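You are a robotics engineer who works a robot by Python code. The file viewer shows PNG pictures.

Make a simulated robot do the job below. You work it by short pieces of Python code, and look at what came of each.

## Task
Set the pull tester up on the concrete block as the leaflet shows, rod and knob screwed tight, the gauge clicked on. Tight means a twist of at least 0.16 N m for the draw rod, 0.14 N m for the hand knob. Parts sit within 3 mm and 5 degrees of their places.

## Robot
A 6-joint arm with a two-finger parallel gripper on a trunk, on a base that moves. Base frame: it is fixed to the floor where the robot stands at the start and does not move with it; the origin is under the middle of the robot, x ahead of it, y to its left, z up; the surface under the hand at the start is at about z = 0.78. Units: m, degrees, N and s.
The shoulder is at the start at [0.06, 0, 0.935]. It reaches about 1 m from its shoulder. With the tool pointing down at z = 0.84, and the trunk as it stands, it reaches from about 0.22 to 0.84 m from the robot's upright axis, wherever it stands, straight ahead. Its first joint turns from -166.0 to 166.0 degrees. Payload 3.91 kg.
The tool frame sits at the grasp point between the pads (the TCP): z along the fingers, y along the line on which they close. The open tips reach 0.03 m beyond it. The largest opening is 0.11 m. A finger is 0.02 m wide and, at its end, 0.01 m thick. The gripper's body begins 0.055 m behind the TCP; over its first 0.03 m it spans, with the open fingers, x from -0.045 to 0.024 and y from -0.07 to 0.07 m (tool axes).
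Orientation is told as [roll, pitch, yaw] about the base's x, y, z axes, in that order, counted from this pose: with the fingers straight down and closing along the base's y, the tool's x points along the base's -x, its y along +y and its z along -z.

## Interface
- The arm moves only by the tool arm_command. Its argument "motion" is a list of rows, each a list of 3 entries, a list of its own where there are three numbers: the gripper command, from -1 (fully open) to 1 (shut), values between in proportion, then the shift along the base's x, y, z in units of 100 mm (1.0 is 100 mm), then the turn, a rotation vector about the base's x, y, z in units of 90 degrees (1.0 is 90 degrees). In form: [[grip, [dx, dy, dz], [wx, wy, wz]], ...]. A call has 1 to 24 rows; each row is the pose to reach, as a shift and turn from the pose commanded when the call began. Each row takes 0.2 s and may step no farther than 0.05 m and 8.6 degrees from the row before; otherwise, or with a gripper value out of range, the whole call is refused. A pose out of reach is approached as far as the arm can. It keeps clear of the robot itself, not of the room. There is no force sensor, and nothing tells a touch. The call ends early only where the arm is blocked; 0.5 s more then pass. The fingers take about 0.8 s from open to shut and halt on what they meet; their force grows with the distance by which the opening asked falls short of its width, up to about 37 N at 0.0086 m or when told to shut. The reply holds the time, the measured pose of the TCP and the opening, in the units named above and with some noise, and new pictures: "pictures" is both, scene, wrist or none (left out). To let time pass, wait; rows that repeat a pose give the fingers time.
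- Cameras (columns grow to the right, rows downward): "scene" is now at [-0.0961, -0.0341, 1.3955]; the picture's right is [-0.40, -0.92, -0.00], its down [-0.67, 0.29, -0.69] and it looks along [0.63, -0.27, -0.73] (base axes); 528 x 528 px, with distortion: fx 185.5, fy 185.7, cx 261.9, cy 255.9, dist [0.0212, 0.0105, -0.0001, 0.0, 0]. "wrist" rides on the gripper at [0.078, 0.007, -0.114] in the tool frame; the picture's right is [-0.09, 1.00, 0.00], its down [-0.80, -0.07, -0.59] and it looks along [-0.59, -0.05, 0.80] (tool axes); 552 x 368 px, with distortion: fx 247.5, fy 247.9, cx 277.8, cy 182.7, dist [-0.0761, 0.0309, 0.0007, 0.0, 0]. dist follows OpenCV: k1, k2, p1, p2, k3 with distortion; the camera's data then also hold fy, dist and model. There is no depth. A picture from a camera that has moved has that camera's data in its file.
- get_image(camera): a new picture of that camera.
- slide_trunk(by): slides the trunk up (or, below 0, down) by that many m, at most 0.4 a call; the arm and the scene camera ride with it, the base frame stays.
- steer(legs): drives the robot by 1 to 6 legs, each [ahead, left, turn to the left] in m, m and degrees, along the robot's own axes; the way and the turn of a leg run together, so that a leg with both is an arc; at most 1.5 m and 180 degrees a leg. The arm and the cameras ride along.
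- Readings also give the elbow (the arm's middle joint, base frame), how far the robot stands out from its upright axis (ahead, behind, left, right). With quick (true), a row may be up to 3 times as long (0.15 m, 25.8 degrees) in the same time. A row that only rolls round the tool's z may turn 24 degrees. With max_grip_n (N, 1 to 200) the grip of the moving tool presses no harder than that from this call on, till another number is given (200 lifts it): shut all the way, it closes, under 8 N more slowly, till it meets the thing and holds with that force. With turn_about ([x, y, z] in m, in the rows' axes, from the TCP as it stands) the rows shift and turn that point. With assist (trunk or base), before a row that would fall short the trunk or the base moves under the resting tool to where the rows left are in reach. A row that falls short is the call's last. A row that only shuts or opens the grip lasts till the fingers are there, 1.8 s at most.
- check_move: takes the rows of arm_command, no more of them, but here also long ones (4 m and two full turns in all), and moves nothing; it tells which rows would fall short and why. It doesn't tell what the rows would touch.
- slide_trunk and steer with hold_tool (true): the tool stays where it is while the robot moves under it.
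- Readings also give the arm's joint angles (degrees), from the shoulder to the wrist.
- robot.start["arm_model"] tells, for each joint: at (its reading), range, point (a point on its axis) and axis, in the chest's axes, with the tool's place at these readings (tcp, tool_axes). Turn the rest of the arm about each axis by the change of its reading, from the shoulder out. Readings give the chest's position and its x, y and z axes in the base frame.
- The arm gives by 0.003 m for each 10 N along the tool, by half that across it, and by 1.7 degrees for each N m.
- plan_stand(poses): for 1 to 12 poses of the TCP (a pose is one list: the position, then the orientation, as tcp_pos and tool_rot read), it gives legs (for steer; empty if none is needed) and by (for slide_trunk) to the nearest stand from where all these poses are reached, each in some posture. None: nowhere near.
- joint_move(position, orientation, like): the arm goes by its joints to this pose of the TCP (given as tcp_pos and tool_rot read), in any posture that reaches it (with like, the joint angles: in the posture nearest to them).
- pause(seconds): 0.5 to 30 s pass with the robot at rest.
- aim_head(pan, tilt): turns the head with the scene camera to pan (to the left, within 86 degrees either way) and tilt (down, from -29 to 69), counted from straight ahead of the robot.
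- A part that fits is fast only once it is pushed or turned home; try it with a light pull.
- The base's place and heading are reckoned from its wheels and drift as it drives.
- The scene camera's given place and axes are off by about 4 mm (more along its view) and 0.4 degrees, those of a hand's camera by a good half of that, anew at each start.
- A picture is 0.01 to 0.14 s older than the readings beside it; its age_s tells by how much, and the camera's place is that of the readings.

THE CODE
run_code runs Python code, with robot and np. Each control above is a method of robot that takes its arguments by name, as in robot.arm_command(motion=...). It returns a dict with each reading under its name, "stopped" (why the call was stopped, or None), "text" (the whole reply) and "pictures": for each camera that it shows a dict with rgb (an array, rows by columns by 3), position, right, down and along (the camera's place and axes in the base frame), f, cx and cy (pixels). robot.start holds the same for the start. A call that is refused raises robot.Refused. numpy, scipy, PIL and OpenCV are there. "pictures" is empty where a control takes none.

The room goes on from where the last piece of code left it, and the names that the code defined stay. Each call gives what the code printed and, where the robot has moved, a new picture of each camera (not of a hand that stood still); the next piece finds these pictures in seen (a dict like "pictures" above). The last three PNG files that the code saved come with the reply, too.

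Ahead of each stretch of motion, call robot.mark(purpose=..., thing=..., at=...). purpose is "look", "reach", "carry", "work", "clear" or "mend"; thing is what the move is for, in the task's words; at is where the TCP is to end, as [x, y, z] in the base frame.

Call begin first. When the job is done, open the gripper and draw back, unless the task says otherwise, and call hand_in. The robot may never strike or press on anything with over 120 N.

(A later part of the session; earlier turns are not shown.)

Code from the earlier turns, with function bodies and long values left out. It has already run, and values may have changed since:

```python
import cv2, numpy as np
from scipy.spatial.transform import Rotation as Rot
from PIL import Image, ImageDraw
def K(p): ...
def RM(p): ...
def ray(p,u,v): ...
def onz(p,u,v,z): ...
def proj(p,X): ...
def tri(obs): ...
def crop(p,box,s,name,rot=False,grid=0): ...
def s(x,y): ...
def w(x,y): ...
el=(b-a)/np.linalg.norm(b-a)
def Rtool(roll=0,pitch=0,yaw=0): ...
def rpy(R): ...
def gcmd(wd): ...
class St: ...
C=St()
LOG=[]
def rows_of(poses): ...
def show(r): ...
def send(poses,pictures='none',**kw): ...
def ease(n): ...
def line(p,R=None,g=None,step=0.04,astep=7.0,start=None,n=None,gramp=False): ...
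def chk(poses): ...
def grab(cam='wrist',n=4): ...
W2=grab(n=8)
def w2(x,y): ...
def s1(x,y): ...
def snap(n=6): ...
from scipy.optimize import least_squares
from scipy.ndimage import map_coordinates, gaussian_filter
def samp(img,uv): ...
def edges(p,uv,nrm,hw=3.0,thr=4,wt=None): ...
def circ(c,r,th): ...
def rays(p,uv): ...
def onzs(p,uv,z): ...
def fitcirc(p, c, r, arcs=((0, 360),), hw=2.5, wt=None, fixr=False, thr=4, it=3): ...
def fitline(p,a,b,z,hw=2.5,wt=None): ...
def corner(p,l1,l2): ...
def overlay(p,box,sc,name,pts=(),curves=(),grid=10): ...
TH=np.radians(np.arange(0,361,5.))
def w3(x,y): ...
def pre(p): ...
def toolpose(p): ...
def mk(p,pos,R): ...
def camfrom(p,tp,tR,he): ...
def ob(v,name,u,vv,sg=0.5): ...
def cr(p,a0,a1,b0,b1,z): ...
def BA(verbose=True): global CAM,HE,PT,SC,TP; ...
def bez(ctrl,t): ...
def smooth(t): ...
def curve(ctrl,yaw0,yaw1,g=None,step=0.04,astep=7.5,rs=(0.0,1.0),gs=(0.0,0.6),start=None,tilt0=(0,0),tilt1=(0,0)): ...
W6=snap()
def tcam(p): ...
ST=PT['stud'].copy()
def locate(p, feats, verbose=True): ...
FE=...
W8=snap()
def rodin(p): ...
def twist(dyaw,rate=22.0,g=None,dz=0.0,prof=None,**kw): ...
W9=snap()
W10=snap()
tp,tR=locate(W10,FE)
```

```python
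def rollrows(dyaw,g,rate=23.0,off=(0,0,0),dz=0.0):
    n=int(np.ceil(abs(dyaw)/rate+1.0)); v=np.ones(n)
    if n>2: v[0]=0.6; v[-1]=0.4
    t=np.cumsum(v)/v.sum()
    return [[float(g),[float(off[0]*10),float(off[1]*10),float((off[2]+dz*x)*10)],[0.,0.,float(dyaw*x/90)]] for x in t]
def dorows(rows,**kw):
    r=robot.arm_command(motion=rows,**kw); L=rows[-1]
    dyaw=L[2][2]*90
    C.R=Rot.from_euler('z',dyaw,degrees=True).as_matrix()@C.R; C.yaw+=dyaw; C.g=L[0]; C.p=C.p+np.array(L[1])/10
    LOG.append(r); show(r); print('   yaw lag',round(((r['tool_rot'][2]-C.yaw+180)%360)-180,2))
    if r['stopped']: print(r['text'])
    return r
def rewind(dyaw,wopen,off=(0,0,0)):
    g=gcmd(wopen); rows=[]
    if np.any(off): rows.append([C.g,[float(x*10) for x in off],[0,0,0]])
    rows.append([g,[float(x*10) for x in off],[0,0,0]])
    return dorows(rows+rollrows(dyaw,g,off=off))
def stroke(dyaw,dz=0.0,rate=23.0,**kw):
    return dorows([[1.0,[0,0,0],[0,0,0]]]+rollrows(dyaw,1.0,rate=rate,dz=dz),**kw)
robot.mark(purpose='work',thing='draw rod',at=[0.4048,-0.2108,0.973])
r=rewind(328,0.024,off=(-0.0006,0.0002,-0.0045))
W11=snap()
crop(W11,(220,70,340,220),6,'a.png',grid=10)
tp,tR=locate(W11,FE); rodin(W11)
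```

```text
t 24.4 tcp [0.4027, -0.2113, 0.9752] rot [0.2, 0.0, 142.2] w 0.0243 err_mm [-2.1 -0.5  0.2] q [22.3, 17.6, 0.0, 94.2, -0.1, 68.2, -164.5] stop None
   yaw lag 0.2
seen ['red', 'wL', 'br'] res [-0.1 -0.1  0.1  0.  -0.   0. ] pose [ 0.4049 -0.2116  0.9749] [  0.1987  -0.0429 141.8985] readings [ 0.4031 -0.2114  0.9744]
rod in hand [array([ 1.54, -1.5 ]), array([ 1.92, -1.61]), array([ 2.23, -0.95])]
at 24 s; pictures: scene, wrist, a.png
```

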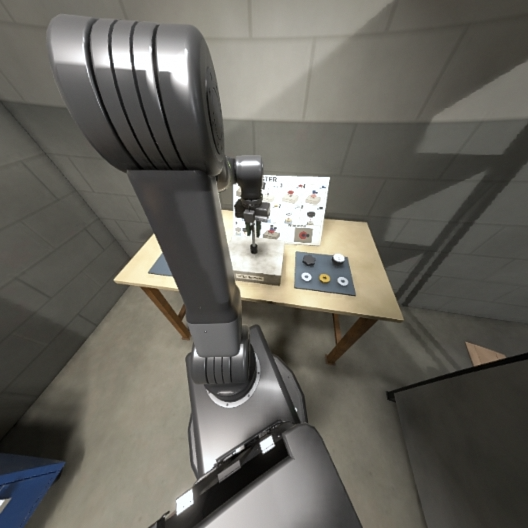

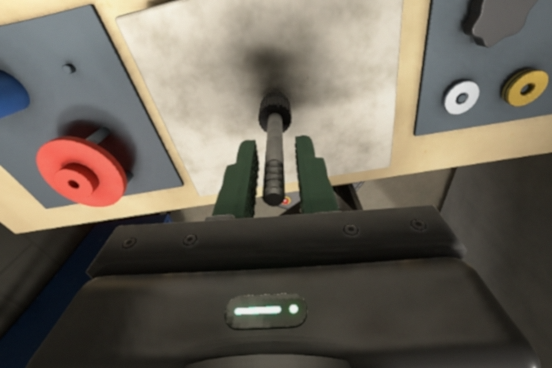

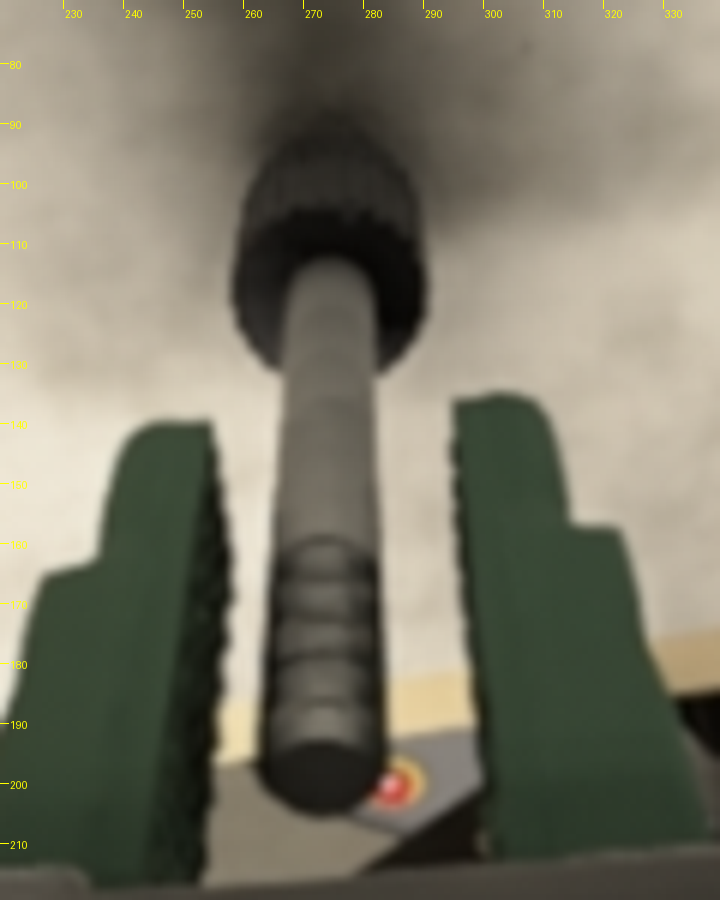

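```python
def stroke(dyaw,dz=0.0,rate=23.0,off=(0,0,0),**kw):
    o=[float(x*10) for x in off]
    return dorows([[1.0,o,[0,0,0]]]*(3 if np.any(off) else 1)+rollrows(dyaw,1.0,rate=rate,dz=dz,off=off),**kw)
try:
    r=stroke(-328,dz=-0.0018,off=(0,0.0012,0))
except robot.Refused as e:
    print('refused',e)
W12=snap(); rodin(W12); tp,tR=locate(W12,FE)
```

```text
t 28.6 tcp [0.4044, -0.2114, 0.9728] rot [0.0, 0.0, 173.9] w 0.0111 err_mm [-0.4 -1.8 -0.4] q [22.1, 17.6, 0.0, 94.4, 0.0, 68.0, 164.0] stop None
   yaw lag -0.1
rod in hand [array([ 0.99, -0.01]), array([ 1.39, -0.14]), array([1.44, 0.09])]
seen ['wL', 'wR', 'br'] res [-0.1  0.1  0.2 -0.2  0.1  0. ] pose [ 0.4049 -0.2113  0.9733] [  0.0846  -0.0428 174.6281] readings [ 0.4045 -0.2107  0.9732]
at 29 s; pictures: scene, wrist
```

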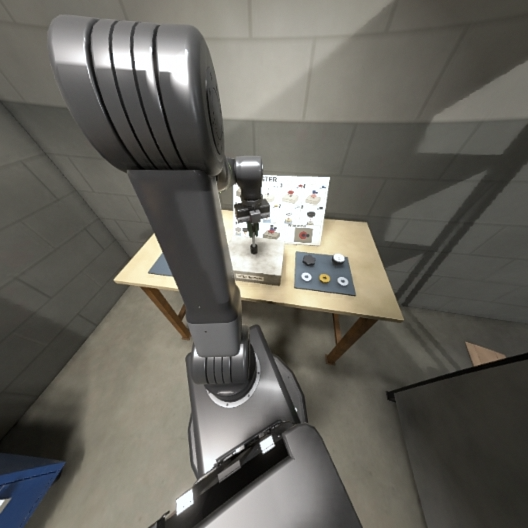

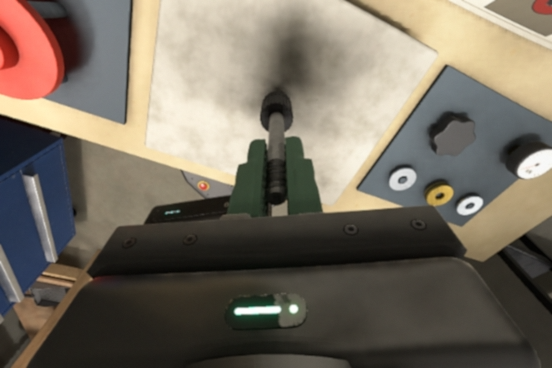

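```python
def rodz(p):
    # height of the rod's top, from its silhouette and the tool's pose
    tp,tR=locate(p,FE,verbose=False)
    ct=tcam(p)
    fb=fitcirc(ct,[0,0,-0.0893],0.0143,arcs=((-5,50),(130,185)),wt=(1,1,1),fixr=True)
    fc=fitcirc(ct,[0.001,0,0.016],0.0055,arcs=((50,130),),wt=(1,1,1),fixr=True,thr=2)
    s_=((fc['c'][0]-0.00027)-(fb['c'][0]-0.00016))/(0.86-0.45)
    print('   tool z %.4f  in-hand %.2f %.2f  shift %.1f'%(tp[2],fb['c'][0]*1e3,fc['c'][0]*1e3,s_*1e3)); return tp[2]
HIST=[]
for k in range(2):
    r=rewind(328,0.022); Wa=snap(4); za=rodz(Wa)
    r=stroke(-328,dz=-0.0016); Wb=snap(4); zb=rodz(Wb); HIST.append((Wa,Wb))
    print('sank',round((za-zb)*1000,2))
    if r['stopped'] or abs(((r['tool_rot'][2]-C.yaw+180)%360)-180)>0.45 or za-zb<0.0009: break
```

```text
t 32.9 tcp [0.404, -0.2116, 0.9728] rot [0.2, 0.1, 142.3] w 0.0223 err_mm [-0.8 -2.  -0.4] q [22.1, 17.5, 0.0, 94.5, -0.1, 67.9, -164.4] stop None
   yaw lag 0.3
   tool z 0.9730  in-hand 1.64 1.64  shift -0.3
t 37.1 tcp [0.4049, -0.211, 0.9712] rot [0.0, 0.0, 174.0] w 0.0111 err_mm [ 0.1 -1.4 -0.4] q [22.1, 17.7, 0.0, 94.6, 0.0, 67.6, 163.9] stop None
   yaw lag 0.0
   tool z 0.9716  in-hand 1.88 2.38  shift 0.9
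sank 1.43
t 41.4 tcp [0.4046, -0.2108, 0.9716] rot [-0.1, -0.1, 142.4] w 0.0225 err_mm [-0.2 -1.2  0. ] q [22.2, 17.7, 0.0, 94.7, 0.1, 67.6, -164.6] stop None
   yaw lag 0.4
   tool z 0.9710  in-hand 0.59 1.17  shift 1.2
t 45.7 tcp [0.4036, -0.2106, 0.9707] rot [-0.2, -0.1, 173.8] w 0.0115 err_mm [-1.2 -1.   0.7] q [22.2, 17.8, 0.0, 94.8, 0.0, 67.5, 164.0] stop None
   yaw lag -0.2
   tool z 0.9701  in-hand 0.93 1.41  shift 0.9
sank 0.84
at 46 s; pictures: scene, wrist
```

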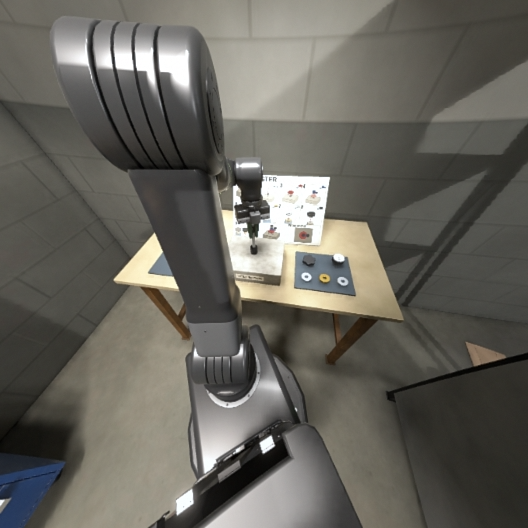

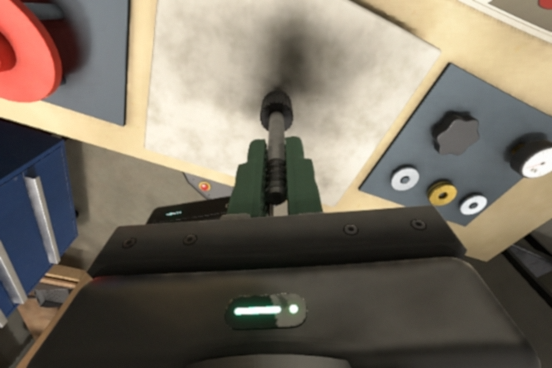

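```python
r=rewind(328,0.022); Wa=snap(4); za=rodz(Wa)
r=stroke(-328,dz=-0.0016); Wb=snap(4); zb=rodz(Wb); HIST.append((Wa,Wb))
print(locate(Wb,FE))
```

```text
t 49.9 tcp [0.4038, -0.2108, 0.9703] rot [0.1, -0.2, 142.2] w 0.0224 err_mm [-1.  -1.2  0.3] q [22.2, 17.9, 0.0, 94.7, 0.0, 67.5, -164.3] stop None
   yaw lag 0.2
   tool z 0.9694  in-hand 1.26 1.88  shift 1.3
t 54.1 tcp [0.4031, -0.2108, 0.9695] rot [0.0, 0.1, 174.4] w 0.0114 err_mm [-1.7 -1.2  1.1] q [22.2, 17.8, 0.0, 94.9, 0.0, 67.1, 163.4] stop None
   yaw lag 0.4
   tool z 0.9690  in-hand 1.23 1.47  shift 0.3
seen ['wL', 'br'] res [-0.1 -0.   0.2 -0.1] pose [ 0.4049 -0.2116  0.969 ] [  0.0843   0.1004 174.7581] readings [ 0.403  -0.2104  0.9692]
(array([ 0.4049, -0.2116,  0.969 ]), array([[ 0.9958, -0.0914,  0.0016],
       [-0.0914, -0.9958, -0.0016],
       [ 0.0018,  0.0015, -1.    ]]))
at 54 s; pictures: scene, wrist
```

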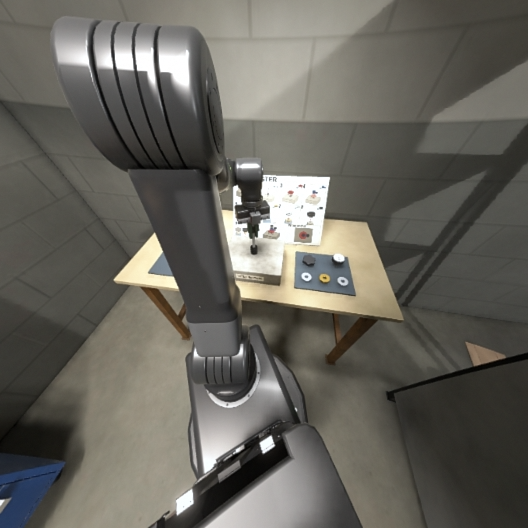

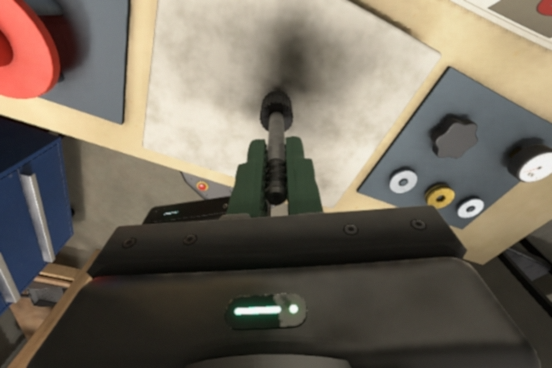

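```python
Wc=snap(24)
def crop2(p,box,s,name,gain=1.0,gam=1.0):
    a_=np.clip((np.asarray(p['rgb'],float)/255*gain),0,1)**gam*255
    return crop(a_,box,s,name,grid=10)
ims=[crop2(p,(250,80,302,140),12,'t.png',gain=2.6) for p in (HIST[-2][1],HIST[-1][0],Wc)]
o=Image.new('RGB',(sum(i.width for i in ims),ims[0].height))
for i,im in enumerate(ims): o.paste(im,(i*im.width,0))
o.save('a.png'); import os; os.remove('t.png')
```

```text
at 54 s; pictures: a.png
```

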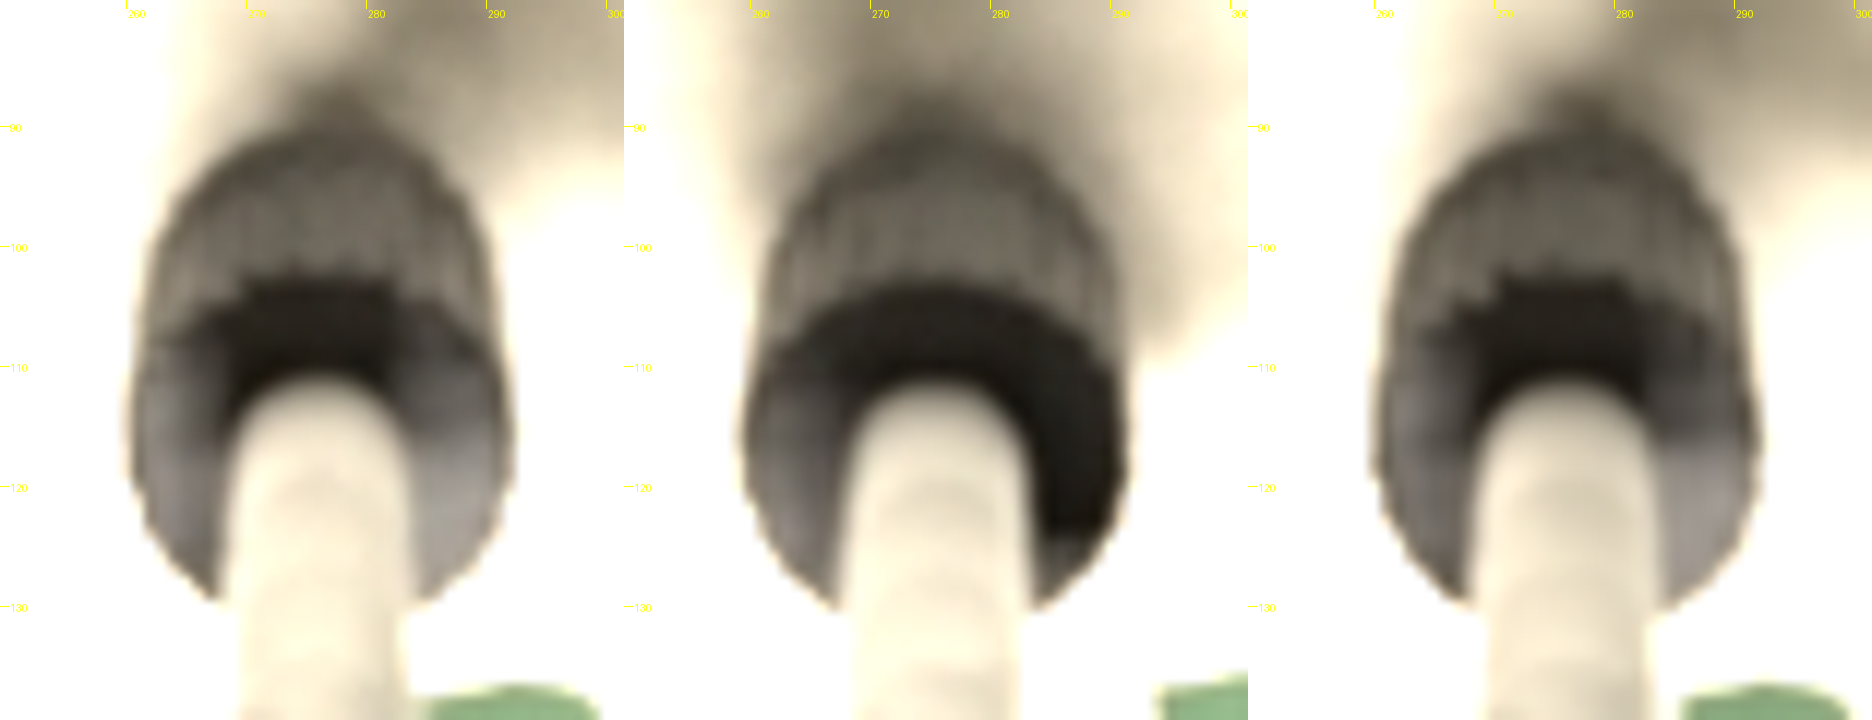

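```python
r=rewind(328,0.022); Wa=snap(6); za=rodz(Wa); locate(Wa,FE)
rows=[[1.0,[0,0,0],[0,0,0]]]+rollrows(-110,1.0,rate=16,dz=-0.0004)
r=dorows(rows); Wb=snap(6); zb=rodz(Wb); HIST.append((Wa,Wb))
print(C.yaw, -(r['joint angles'][0]+r['joint angles'][6]), rpy(toolpose(Wb)[1]))
```

```text
t 58.2 tcp [0.4038, -0.2104, 0.9682] rot [0.1, -0.3, 142.4] w 0.0225 err_mm [-1.  -0.8 -0.2] q [22.2, 18.1, 0.0, 94.7, -0.1, 67.4, -164.6] stop None
   yaw lag 0.4
   tool z 0.9679  in-hand 2.16 3.52  shift 3.0
seen ['red', 'wL', 'br'] res [-0.1 -0.1  0.   0.1  0.  -0. ] pose [ 0.405  -0.2109  0.9679] [  0.2208  -0.3073 142.3106] readings [ 0.4043 -0.2103  0.9674]
t 60.9 tcp [0.4048, -0.2124, 0.9698] rot [0.1, -0.1, 32.2] w 0.0115 err_mm [ 0.  -2.8  1.8] q [22.2, 17.9, 0.0, 94.8, 0.1, 67.2, -54.4] stop None
   yaw lag 0.2
Traceback (most recent call last):
  File "code30", line 4, in rodz
    tp,tR=locate(p,FE,verbose=False)
          ~~~~~~^^^^^^^^^^^^^^^^^^^^
  File "code23", line 21, in locate
    o=least_squares(res,np.zeros(6),loss='soft_l1',x_scale=0.001); d=o.x
  File "code23", line 20, in res
    return np.r_[((proj(c,[PT[n] for n,_ in ob_])-[u for _,u in ob_])/0.25).ravel(),d[:3]/0.0007,d[3:]/np.radians(0.1)]
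                   ~~~~^^^^^^^^^^^^^^^^^^^^^^^^^^
  File "code2", line 14, in proj
    X=np.atleast_2d(np.array(X,float)); Xc=(X-np.array(p['position']))@RM(p)
                                            ~^~~~~~~~~~~~~~~~~~~~~~~~
ValueError: operands could not be broadcast together with shapes (1,0) (3,)
at 61 s; pictures: scene, wrist
```

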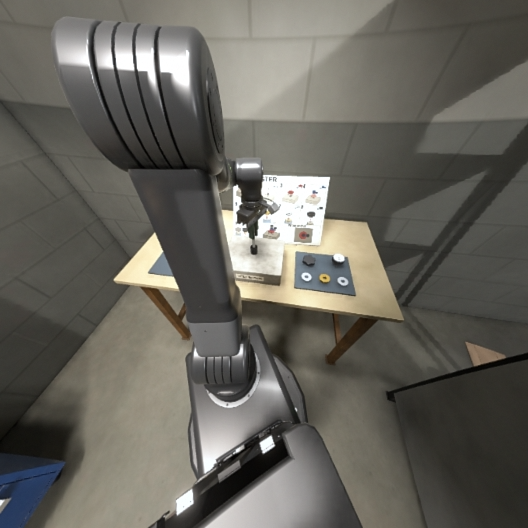

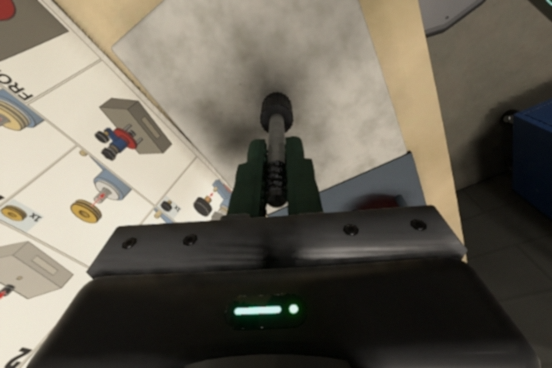

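```python
def rodworld(p,z0):
    tp,tR=locate(p,FE,verbose=False); c=camfrom(p,tp,tR,HE)
    f=-tR[:2,0]; f/=np.linalg.norm(f)
    zc=z0-0.1053
    fb=fitcirc(c,[0.4045,-0.211,zc],0.0143,arcs=((-5,50),(130,185)),wt=(1,1,1),fixr=True)
    fc=fitcirc(c,[0.4045,-0.211,z0],0.0055,arcs=((50,130),),wt=(1,1,1),fixr=True,thr=2,hw=3.5)
    a_=(fb['c'][:2]-[0.4045,-0.211])@f; b_=(fc['c'][:2]-[0.4045,-0.211])@f
    kb=(0.078+0.008)/(c['position'][2]-zc); kt=(0.078+0.0055)/(c['position'][2]-z0)
    print('tool z %.4f  off coupl %.2f top %.2f -> top z (axis known) %.4f, (axis free) %.4f'%(tp[2],a_*1e3,b_*1e3,z0+b_/kt,z0+(b_-a_)/(kt-kb)), rpy(tR))
for p,z0 in zip([W11]+[h[0] for h in HIST]+[Wa],(0.992,0.990,0.989,0.987,0.986)): rodworld(p,z0)
print(toolpose(Wb)[0],rpy(toolpose(Wb)[1])); rodin(Wb)
crop(Wb,(60,70,260,230),7,'a.png',rot=True)
```

```text
tool z 0.9749  off coupl 0.74 top 0.56 -> top z (axis known) 0.9926, (axis free) 0.9916 [  0.1987  -0.0429 141.8985]
tool z 0.9730  off coupl 0.88 top 0.54 -> top z (axis known) 0.9906, (axis free) 0.9892 [  0.1708   0.0187 142.0088]
tool z 0.9710  off coupl 0.53 top 0.06 -> top z (axis known) 0.9891, (axis free) 0.9879 [  0.0025  -0.1544 142.3651]
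tool z 0.9694  off coupl 0.86 top 0.54 -> top z (axis known) 0.9876, (axis free) 0.9863 [  0.0812  -0.214  141.9383]
tool z 0.9679  off coupl 1.15 top 1.20 -> top z (axis known) 0.9874, (axis free) 0.9861 [  0.2208  -0.3073 142.3106]
[ 0.4047 -0.2114  0.9694] [ 0.1144 -0.1391 32.2086]
Traceback (most recent call last):
  File "code25", line 11, in rodin
    fc=fitcirc(ct,[0,0,0.016],0.0055,arcs=((50,130),),wt=(1,1,1),fixr=True)
  File "code13", line 34, in fitcirc
    X=onzs(p,e,c[2])
  File "code13", line 24, in onzs
    d=rays(p,uv);o=np.array(p['position']); return o+d*((z-o[2])/d[:,2])[:,None]
  File "code13", line 21, in rays
    q=cv2.undistortPointsIter(np.array(uv,float).reshape(-1,1,2),K(p),np.array(p['dist'],float),None,None,(3,100,1e-9))[:,0]
      ~~~~~~~~~~~~~~~~~~~~~~~^^^^^^^^^^^^^^^^^^^^^^^^^^^^^^^^^^^^^^^^^^^^^^^^^^^^^^^^^^^^^^^^^^^^^^^^^^^^^^^^^^^^^^^^^^
cv2.error: OpenCV(4.12.0) /io/opencv/modules/calib3d/src/undistort.dispatch.cpp:347: error: (-215:Assertion failed) CV_IS_MAT(_src) && CV_IS_MAT(_dst) && (_src->rows == 1 || _src->cols == 1) && (_dst->rows == 1 || _dst->cols == 1) && _src->cols + _src->rows - 1 == _dst->rows + _dst->cols - 1 && (CV_MAT_TYPE(_src->type) == CV_32FC2 || CV_MAT_TYPE(_src->type) == CV_64FC2) && (CV_MAT_TYPE(_dst->type) == CV_32FC2 || CV_MAT_TYPE(_dst->type) == CV_64FC2) in function 'cvUndistortPointsInternal'
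at 61 s; pictures: none, as the robot has not moved
```

```python
def relrot(pa,pb,z=0.8464,mask=None):
    # turn (deg, about z) and shift of the hand from picture pa to pb, by dense matching of the still scene
    ga=[cv2.GaussianBlur(np.asarray(p['rgb'],np.float32).mean(2),(0,0),0.7) for p in (pa,pb)]
    m=np.zeros(ga[0].shape,np.uint8); m[6:200,6:546]=255; m[75:,205:345]=0
    if mask is not None: m&=mask
    pts=cv2.goodFeaturesToTrack(ga[0],300,0.004,6,mask=m,blockSize=5)
    u8=[np.clip(g*ga[0][m>0].mean()/g[m>0].mean(),0,255).astype(np.uint8) for g in ga]
    p2,st,er=cv2.calcOpticalFlowPyrLK(u8[0],u8[1],pts,None,winSize=(15,15),maxLevel=2,criteria=(3,50,0.001))
    ok=st[:,0]==1; A_=pts[ok,0].astype(float);B_=p2[ok,0].astype(float)
    tp,tR=toolpose(pa); ca=camfrom(pa,tp,tR,HE); X=onzs(ca,A_,z)
    res=lambda d:np.r_[((proj(camfrom(pa,tp+d[:3],Rot.from_rotvec(d[3:]).as_matrix()@tR,HE),X)-B_)/0.1).ravel(),d[:3]/0.001,d[3:]/0.01]
    o=least_squares(res,np.zeros(6),loss='soft_l1',x_scale=0.001)
    print('n',len(A_),'shift mm',o.x[:3]*1000,'turn deg',np.degrees(o.x[3:]),'rms',np.median(np.abs(o.fun[:-6]))*0.1); return o.x
print('age',Wb['age_s'])
r=robot.pause(seconds=0.5); LOG.append(r); show(r)
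Wd=snap(8); relrot(Wb,Wd)
```

```text
age 0.084
t 61.4 tcp [0.4048, -0.2124, 0.9698] rot [0.1, 0.0, 32.2] w 0.0114 err_mm [ 0.  -2.8  1.8] q [22.2, 17.9, 0.0, 94.8, 0.1, 67.2, -54.4] stop None
n 106 shift mm [-0.07   -0.0002 -0.1133] turn deg [ 0.0052 -0.0404 -0.2745] rms 0.07500380555249819
at 61 s; pictures: scene, wrist
```

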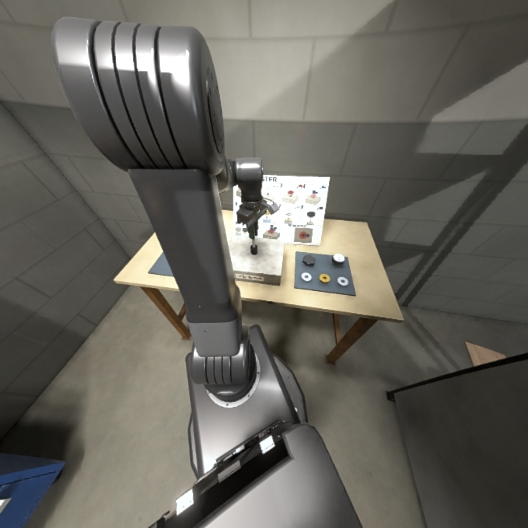

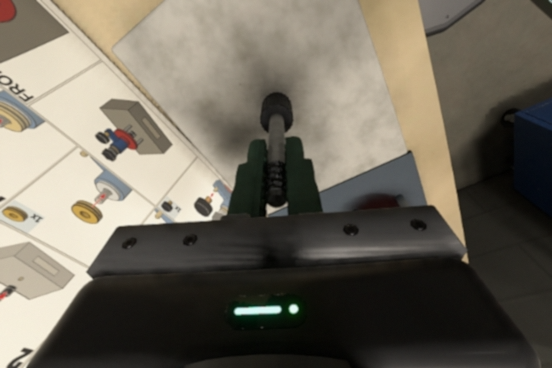

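```python
robot.mark(purpose='clear',thing='draw rod',at=[0.4048,-0.2108,0.97])
r=dorows([[gcmd(0.06),[0,0,0],[0,0,0]]])
We=snap(8)
m=np.full((368,552),255,np.uint8); m[125:,150:400]=0
relrot(Wd,We,mask=m)
```

```text
t 62.3 tcp [0.4041, -0.2117, 0.9679] rot [0.2, 0.0, 32.2] w 0.0599 err_mm [-0.7 -2.1 -0.1] q [22.3, 18.0, 0.0, 95.0, 0.1, 67.1, -54.4] stop None
   yaw lag 0.2
n 90 shift mm [-0.1534 -0.2414 -0.8703] turn deg [ 0.1255  0.2568 -0.0922] rms 0.07108504879720101
at 62 s; pictures: scene, wrist
```

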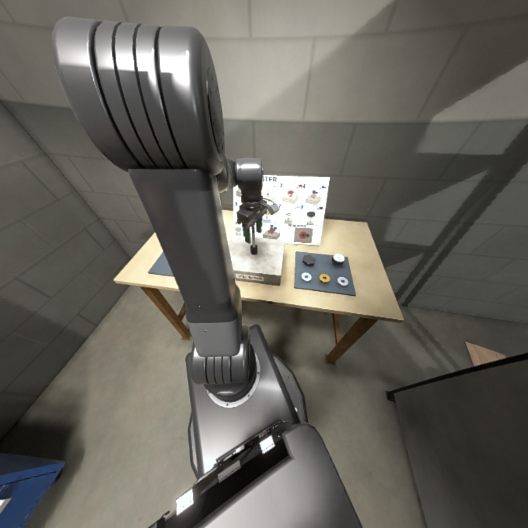

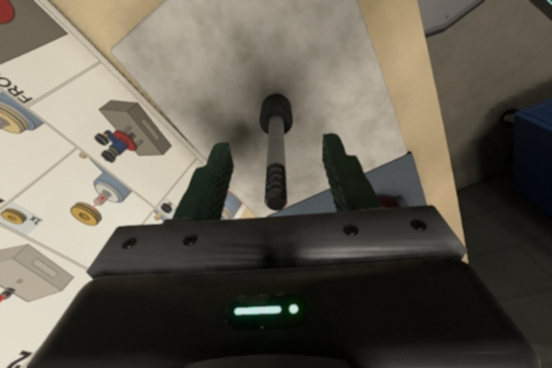

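```python
robot.mark(purpose='work',thing='draw rod',at=[0.4045,-0.211,0.968])
r=dorows([[1.0,[0,0,0],[0,0,0]]])
P0=snap(8); relrot(We,P0,mask=m)
ang=np.cumsum([1.5,2,2,1.5,1.0,0.6,0.4,0.0])
r=dorows([[1.0,[0,0,0],[0,0,float(-a_/90)]] for a_ in ang])
P1=snap(8)
def relrot2(pa,pb,dyaw,z=0.8464):
    # as relrot, for a larger turn: warp pb onto pa by the expected turn first; block top only
    tp,tR=toolpose(pa); ca=camfrom(pa,tp,tR,HE)
    cb=camfrom(pa,tp,Rot.from_euler('z',dyaw,degrees=True).as_matrix()@tR,HE)
    vv,uu=np.mgrid[0:215:3,0:552:3]; UV=np.c_[uu.ravel(),vv.ravel()].astype(float)
    dd=rays(ca,UV); o_=ca['position']
    tb=(z-o_[2])/dd[:,2]; X=o_+dd*tb[:,None]
    ef=np.array([np.cos(np.radians(-32.5)),np.sin(np.radians(-32.5)),0]); el_=np.array([-ef[1],ef[0],0])
    onb=(np.abs((X-ST)@ef)<0.094)&(np.abs((X-ST)@el_)<0.113)
    nL=np.array([-0.77,0.396,0.5]); tl=((np.array([0.3828,-0.5376,0.79])-o_)@nL)/(dd@nL); XL=o_+dd*tl[:,None]
    onl=(~onb)&(tl>0)&(XL[:,2]>0.83)&(XL[:,2]<1.03)&(((XL-[0.3828,-0.5376,0.79])@el)>0.01)&(((XL-[0.3828,-0.5376,0.79])@el)<0.31)&(((X-ST)@ef)>0.11)
    X[onl]=XL[onl]; use=(onb|onl)
    def free(U): return (U[:,0]>6)&(U[:,0]<545)&(U[:,1]>6)&(U[:,1]<200)&~((U[:,1]>60)&(np.abs(U[:,0]-276)<45))&~((U[:,1]>125)&(np.abs(U[:,0]-276)<115))
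    use&=free(UV)&free(proj(cb,X)); X=X[use];UV=UV[use]
    hp=lambda p:(lambda g:cv2.GaussianBlur(g,(0,0),1.0)-cv2.GaussianBlur(g,(0,0),5))(np.log(np.asarray(p['rgb'],np.float32).mean(2)+10))
    ga,gb=hp(pa),hp(pb); va=map_coordinates(ga,[UV[:,1],UV[:,0]],order=1)
    def res(d):
        U=proj(camfrom(pa,tp+d[:3],Rot.from_rotvec(d[3:]).as_matrix()@Rot.from_euler('z',dyaw,degrees=True).as_matrix()@tR,HE),X)
        return np.r_[(map_coordinates(gb,[U[:,1],U[:,0]],order=1)-va)/0.01,d[:3]/0.001,d[3:]/0.01]
    o=least_squares(res,np.zeros(6),loss='soft_l1',x_scale=0.001,diff_step=None,jac=lambda d:np.array([(res(d+e*1e-4)-res(d-e*1e-4))/2e-4 for e in np.eye(6)]).T)
    print('n',len(X),'shift mm',o.x[:3]*1000,'extra turn deg',np.degrees(o.x[3:]),'res',np.median(np.abs(o.fun))); return o.x
relrot2(Wd,We,0); relrot2(We,P0,0); relrot2(P0,P1,-9)
```

```text
t 63.5 tcp [0.4044, -0.2119, 0.9679] rot [0.2, 0.0, 32.2] w 0.0113 err_mm [-0.4 -2.3 -0.1] q [22.2, 18.0, 0.0, 94.9, 0.1, 67.1, -54.4] stop None
   yaw lag 0.2
n 80 shift mm [ 0.0799 -0.2974  0.1089] turn deg [-0.011  -0.043   0.0512] rms 0.03398781054055888
t 65.2 tcp [0.4043, -0.2117, 0.9679] rot [0.1, -0.1, 23.2] w 0.0113 err_mm [-0.5 -2.1 -0.1] q [22.2, 17.9, 0.0, 95.0, 0.0, 66.9, -45.5] stop None
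   yaw lag 0.2
n 4131 shift mm [-0.7802 -0.0753 -1.1486] extra turn deg [ 0.066   0.0833 -0.0561] res 0.12115808576345444
n 4096 shift mm [ 0.313  -0.1391 -0.0167] extra turn deg [-0.0582  0.0021  0.0128] res 0.11578616872429848
n 3589 shift mm [-0.0823  0.0897  0.121 ] extra turn deg [-0.0811 -0.0651  0.2482] res 0.3041878342628479
at 65 s; pictures: scene, wrist
```

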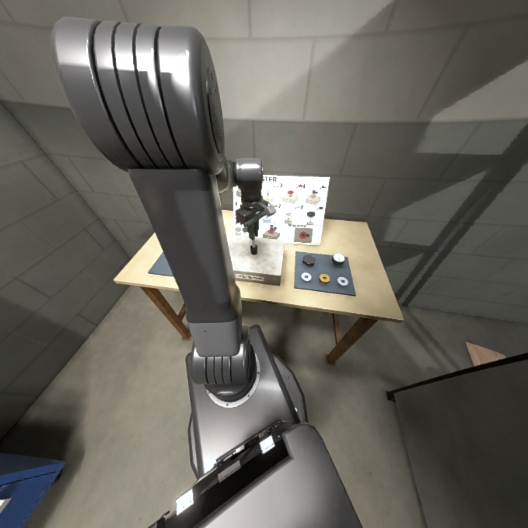

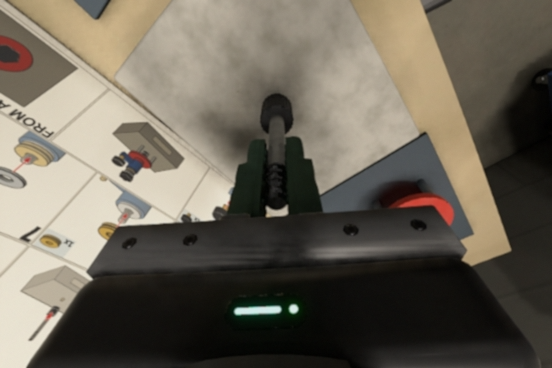

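```python
r=dorows([[1.0,[0,0,z*10],[0,0,0]] for z in (0.004,0.008,0.011,0.012,0.012)])
P2=snap(8); relrot2(P1,P2,0)
for p in (P1,P2):
    ct=tcam(p); fb=fitcirc(ct,[0.001,0,-0.0873],0.0143,arcs=((-5,50),(130,185)),wt=(1,1,1),fixr=True,thr=2); print(fb['c']*1000)
ims=[crop2(p,(240,80,312,220),7,'t.png',gain=1.8) for p in (P1,P2)]
o=Image.new('RGB',(sum(i.width for i in ims),ims[0].height))
for i,im in enumerate(ims): o.paste(im,(i*im.width,0))
o.save('a.png'); os.remove('t.png')
```

```text
t 66.3 tcp [0.4044, -0.2117, 0.968] rot [0.0, 0.0, 23.1] w 0.0113 err_mm [ -0.4  -2.1 -12. ] q [22.1, 17.6, 0.0, 95.2, 0.0, 67.0, -45.2] stop None
   yaw lag 0.1
n 3849 shift mm [ 0.0149  0.0736 -0.0016] extra turn deg [ 0.0135  0.0364 -0.2582] res 0.1312362104654312
[  2.8028  -0.1603 -87.3   ]
[  2.7767  -0.2503 -87.3   ]
at 66 s; pictures: scene, wrist, a.png
```

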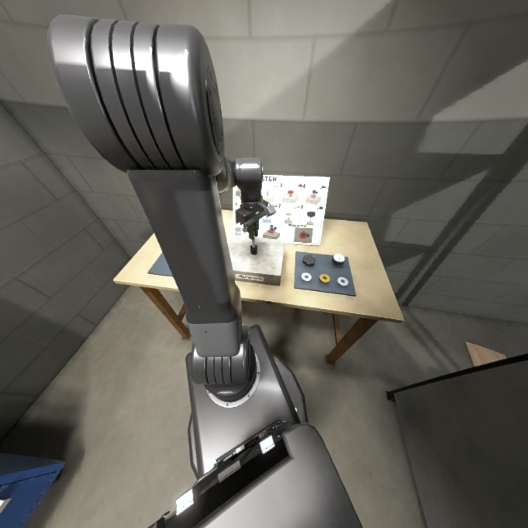

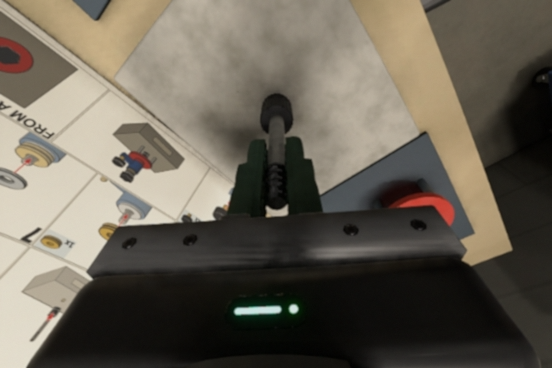

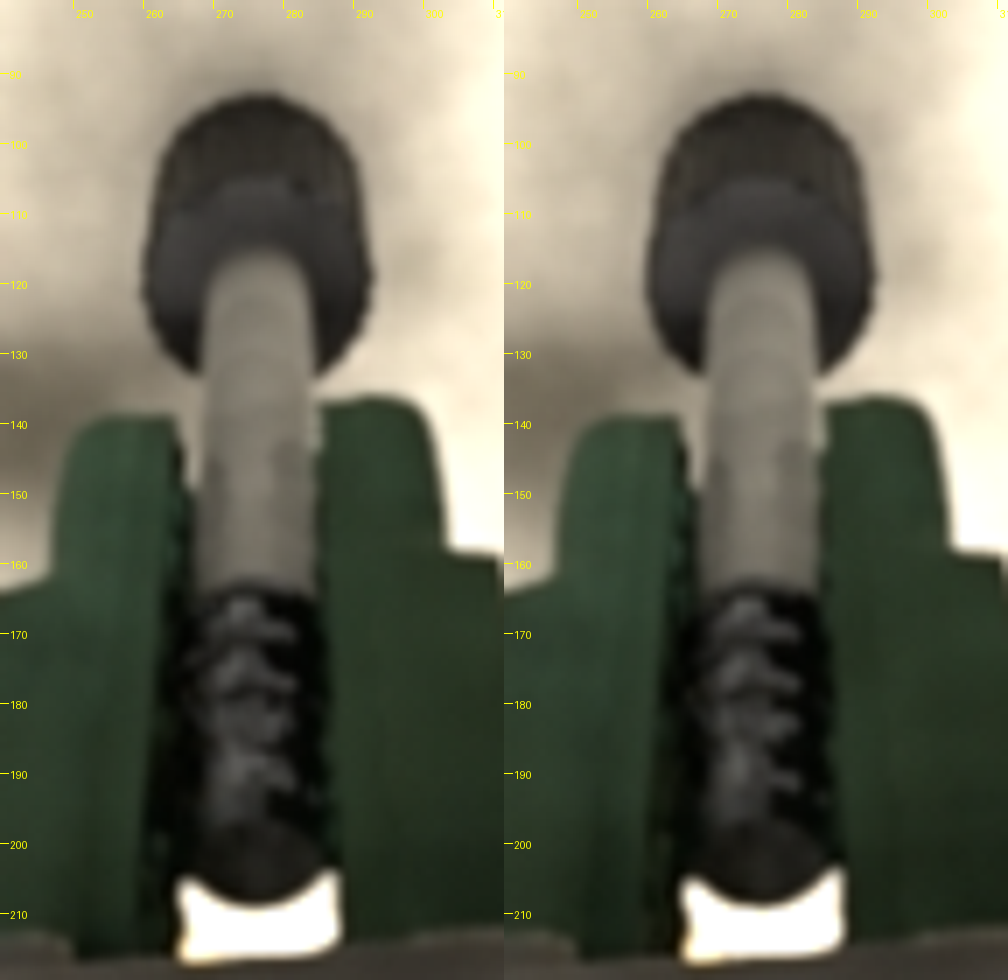

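```python
RC=PT['red']
def angof(X,c_): d=(X-c_)[:2]; return round(np.degrees(np.arctan2(d[1],d[0])),1), round(np.linalg.norm(d),4)
for v,uv in (('W3',(347.5,81.5)),('W6',(142,127.5)),('S',s(372,478)[1:]),('W0',w(1503,569)[1:]),('W0',w(1420,625)[1:])):
    print(v,angof(onz(CAM[v],*uv,0.7849),RC))
# disk and boss heights from the fitted rims
for v in ('W3','W4','W6'):
    c=CAM[v]; vd=np.degrees(np.arctan2(*(proj(c,RC+[0,0,0.01])[0]-proj(c,RC)[0])[::-1]))
    for z in (0.841,0.843,0.845):
        f=fitcirc(c,[RC[0],RC[1],z],0.05,arcs=((vd-80,vd+80),),hw=4); print(v,z,np.round((f['c']-RC)[:2]*1000,1),round(f['r']*1000,1),end=' | ')
    f=fitcirc(c,RC,0.0215,arcs=((vd+100,vd+260),),wt=(-1,-1,-1)); print('boss',np.round((f['c']-RC)[:2]*1000,1),round(f['r']*1000,1))
c=CAM['W6']
overlay(W6,(70,110,190,210),10,'a.png',curves=[proj(c,circ([RC[0],RC[1],z],r_,TH)) for z,r_ in ((RC[2],0.0218),(0.843,0.0218),(0.843,0.0505),(0.835,0.0505))])
crop(W2,(470,0,552,40),12,'b.png',grid=10)
```

```text
W3 (np.float64(-65.5), np.float64(0.0405))
W6 (np.float64(-67.8), np.float64(0.041))
S (np.float64(164.1), np.float64(0.0319))
W0 (np.float64(141.7), np.float64(0.0359))
W0 (np.float64(-39.7), np.float64(0.0431))
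W3 0.841 [ 0.1 -1.7] 51.4 | W3 0.843 [ 0.4 -2.8] 51.0 | W3 0.845 [ 0.6 -4. ] 50.6 | boss [ 0.2 -0.3] 21.4
W4 0.841 [ 0.5 -2.1] 51.2 | W4 0.843 [ 0.8 -3.7] 50.6 | W4 0.845 [ 1.1 -5.3] 50.0 | boss [ 0.  -0.1] 21.6
W6 0.841 [-0.4 -2.4] 51.2 | W6 0.843 [-0.5 -4.5] 50.9 | W6 0.845 [-0.7 -6.5] 50.5 | boss [-0.2 -0.9] 21.0
at 66 s; pictures: a.png, b.png
```

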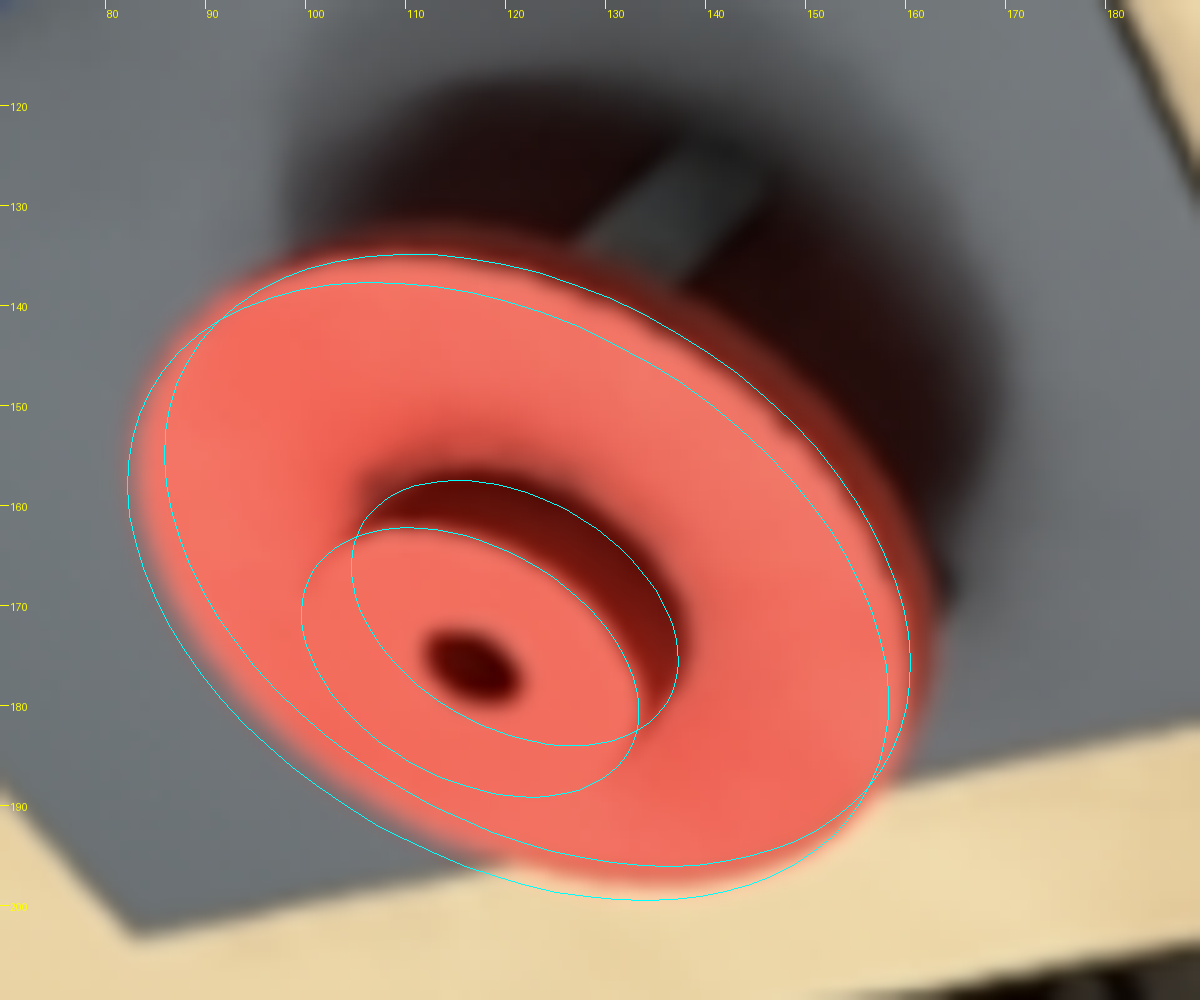

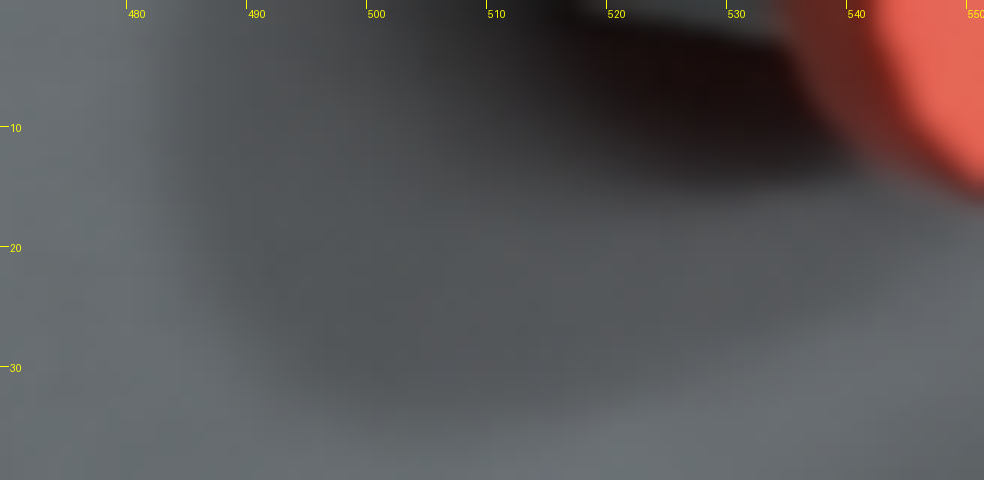

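```python
robot.mark(purpose='clear',thing='draw rod',at=[0.4045,-0.211,1.03])
p0=C.p+[0,0,-0.011]
send([(p0,C.R,1.0),(p0,C.R,gcmd(0.064))])
C.p=C.p+np.array([-0.0005,-0.0017,0]); 
robot.mark(purpose='reach',thing='bridge (red stand)',at=[RC[0],RC[1],0.875])
A_=line([C.p[0],C.p[1],1.02],n=2)
B_=curve([[C.p[0],C.p[1],1.09],[RC[0]-0.02,RC[1]-0.04,1.05],[RC[0],RC[1],0.97],[RC[0],RC[1],0.915]],23,23,start=A_[-1])
A_=[(np.r_[C.p[:2],z],C.R,C.g) for z in (0.985,1.018)]
P=A_+B_+[B_[-1]]
for p_,R_,g_ in P: print(p_)
r=send(P); C.yaw=23.
W13=snap()
crop(W13,(150,20,420,220),5,'a.png',grid=10)
```

```text
t 67.6 tcp [0.4038, -0.2085, 0.9689] rot [0.1, 0.0, 23.1] w 0.0637 err_mm [-1.   1.1 -0.1] q [22.1, 17.8, 0.0, 94.9, 0.1, 67.2, -45.2] stop None
[ 0.4043 -0.2113  0.985 ]
[ 0.4043 -0.2113  1.018 ]
[ 0.407  -0.2045  1.0379]
[ 0.4208 -0.1709  1.0522]
[ 0.4359 -0.1342  1.0518]
[ 0.4509 -0.0982  1.0446]
[ 0.4654 -0.0634  1.0321]
[ 0.4793 -0.0306  1.0144]
[ 0.4919 -0.0012  0.991 ]
[0.5021 0.0219 0.9604]
[0.5067 0.032  0.9308]
[0.5073 0.0333 0.915 ]
[0.5073 0.0333 0.915 ]
t 71.1 tcp [0.5059, 0.0338, 0.9149] rot [0.0, 0.0, 23.1] w 0.0637 err_mm [-1.4  0.5 -0.1] q [-12.7, 27.2, 0.0, 92.1, 0.0, 60.7, -10.4] stop None
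at 71 s; pictures: scene, wrist, a.png
```

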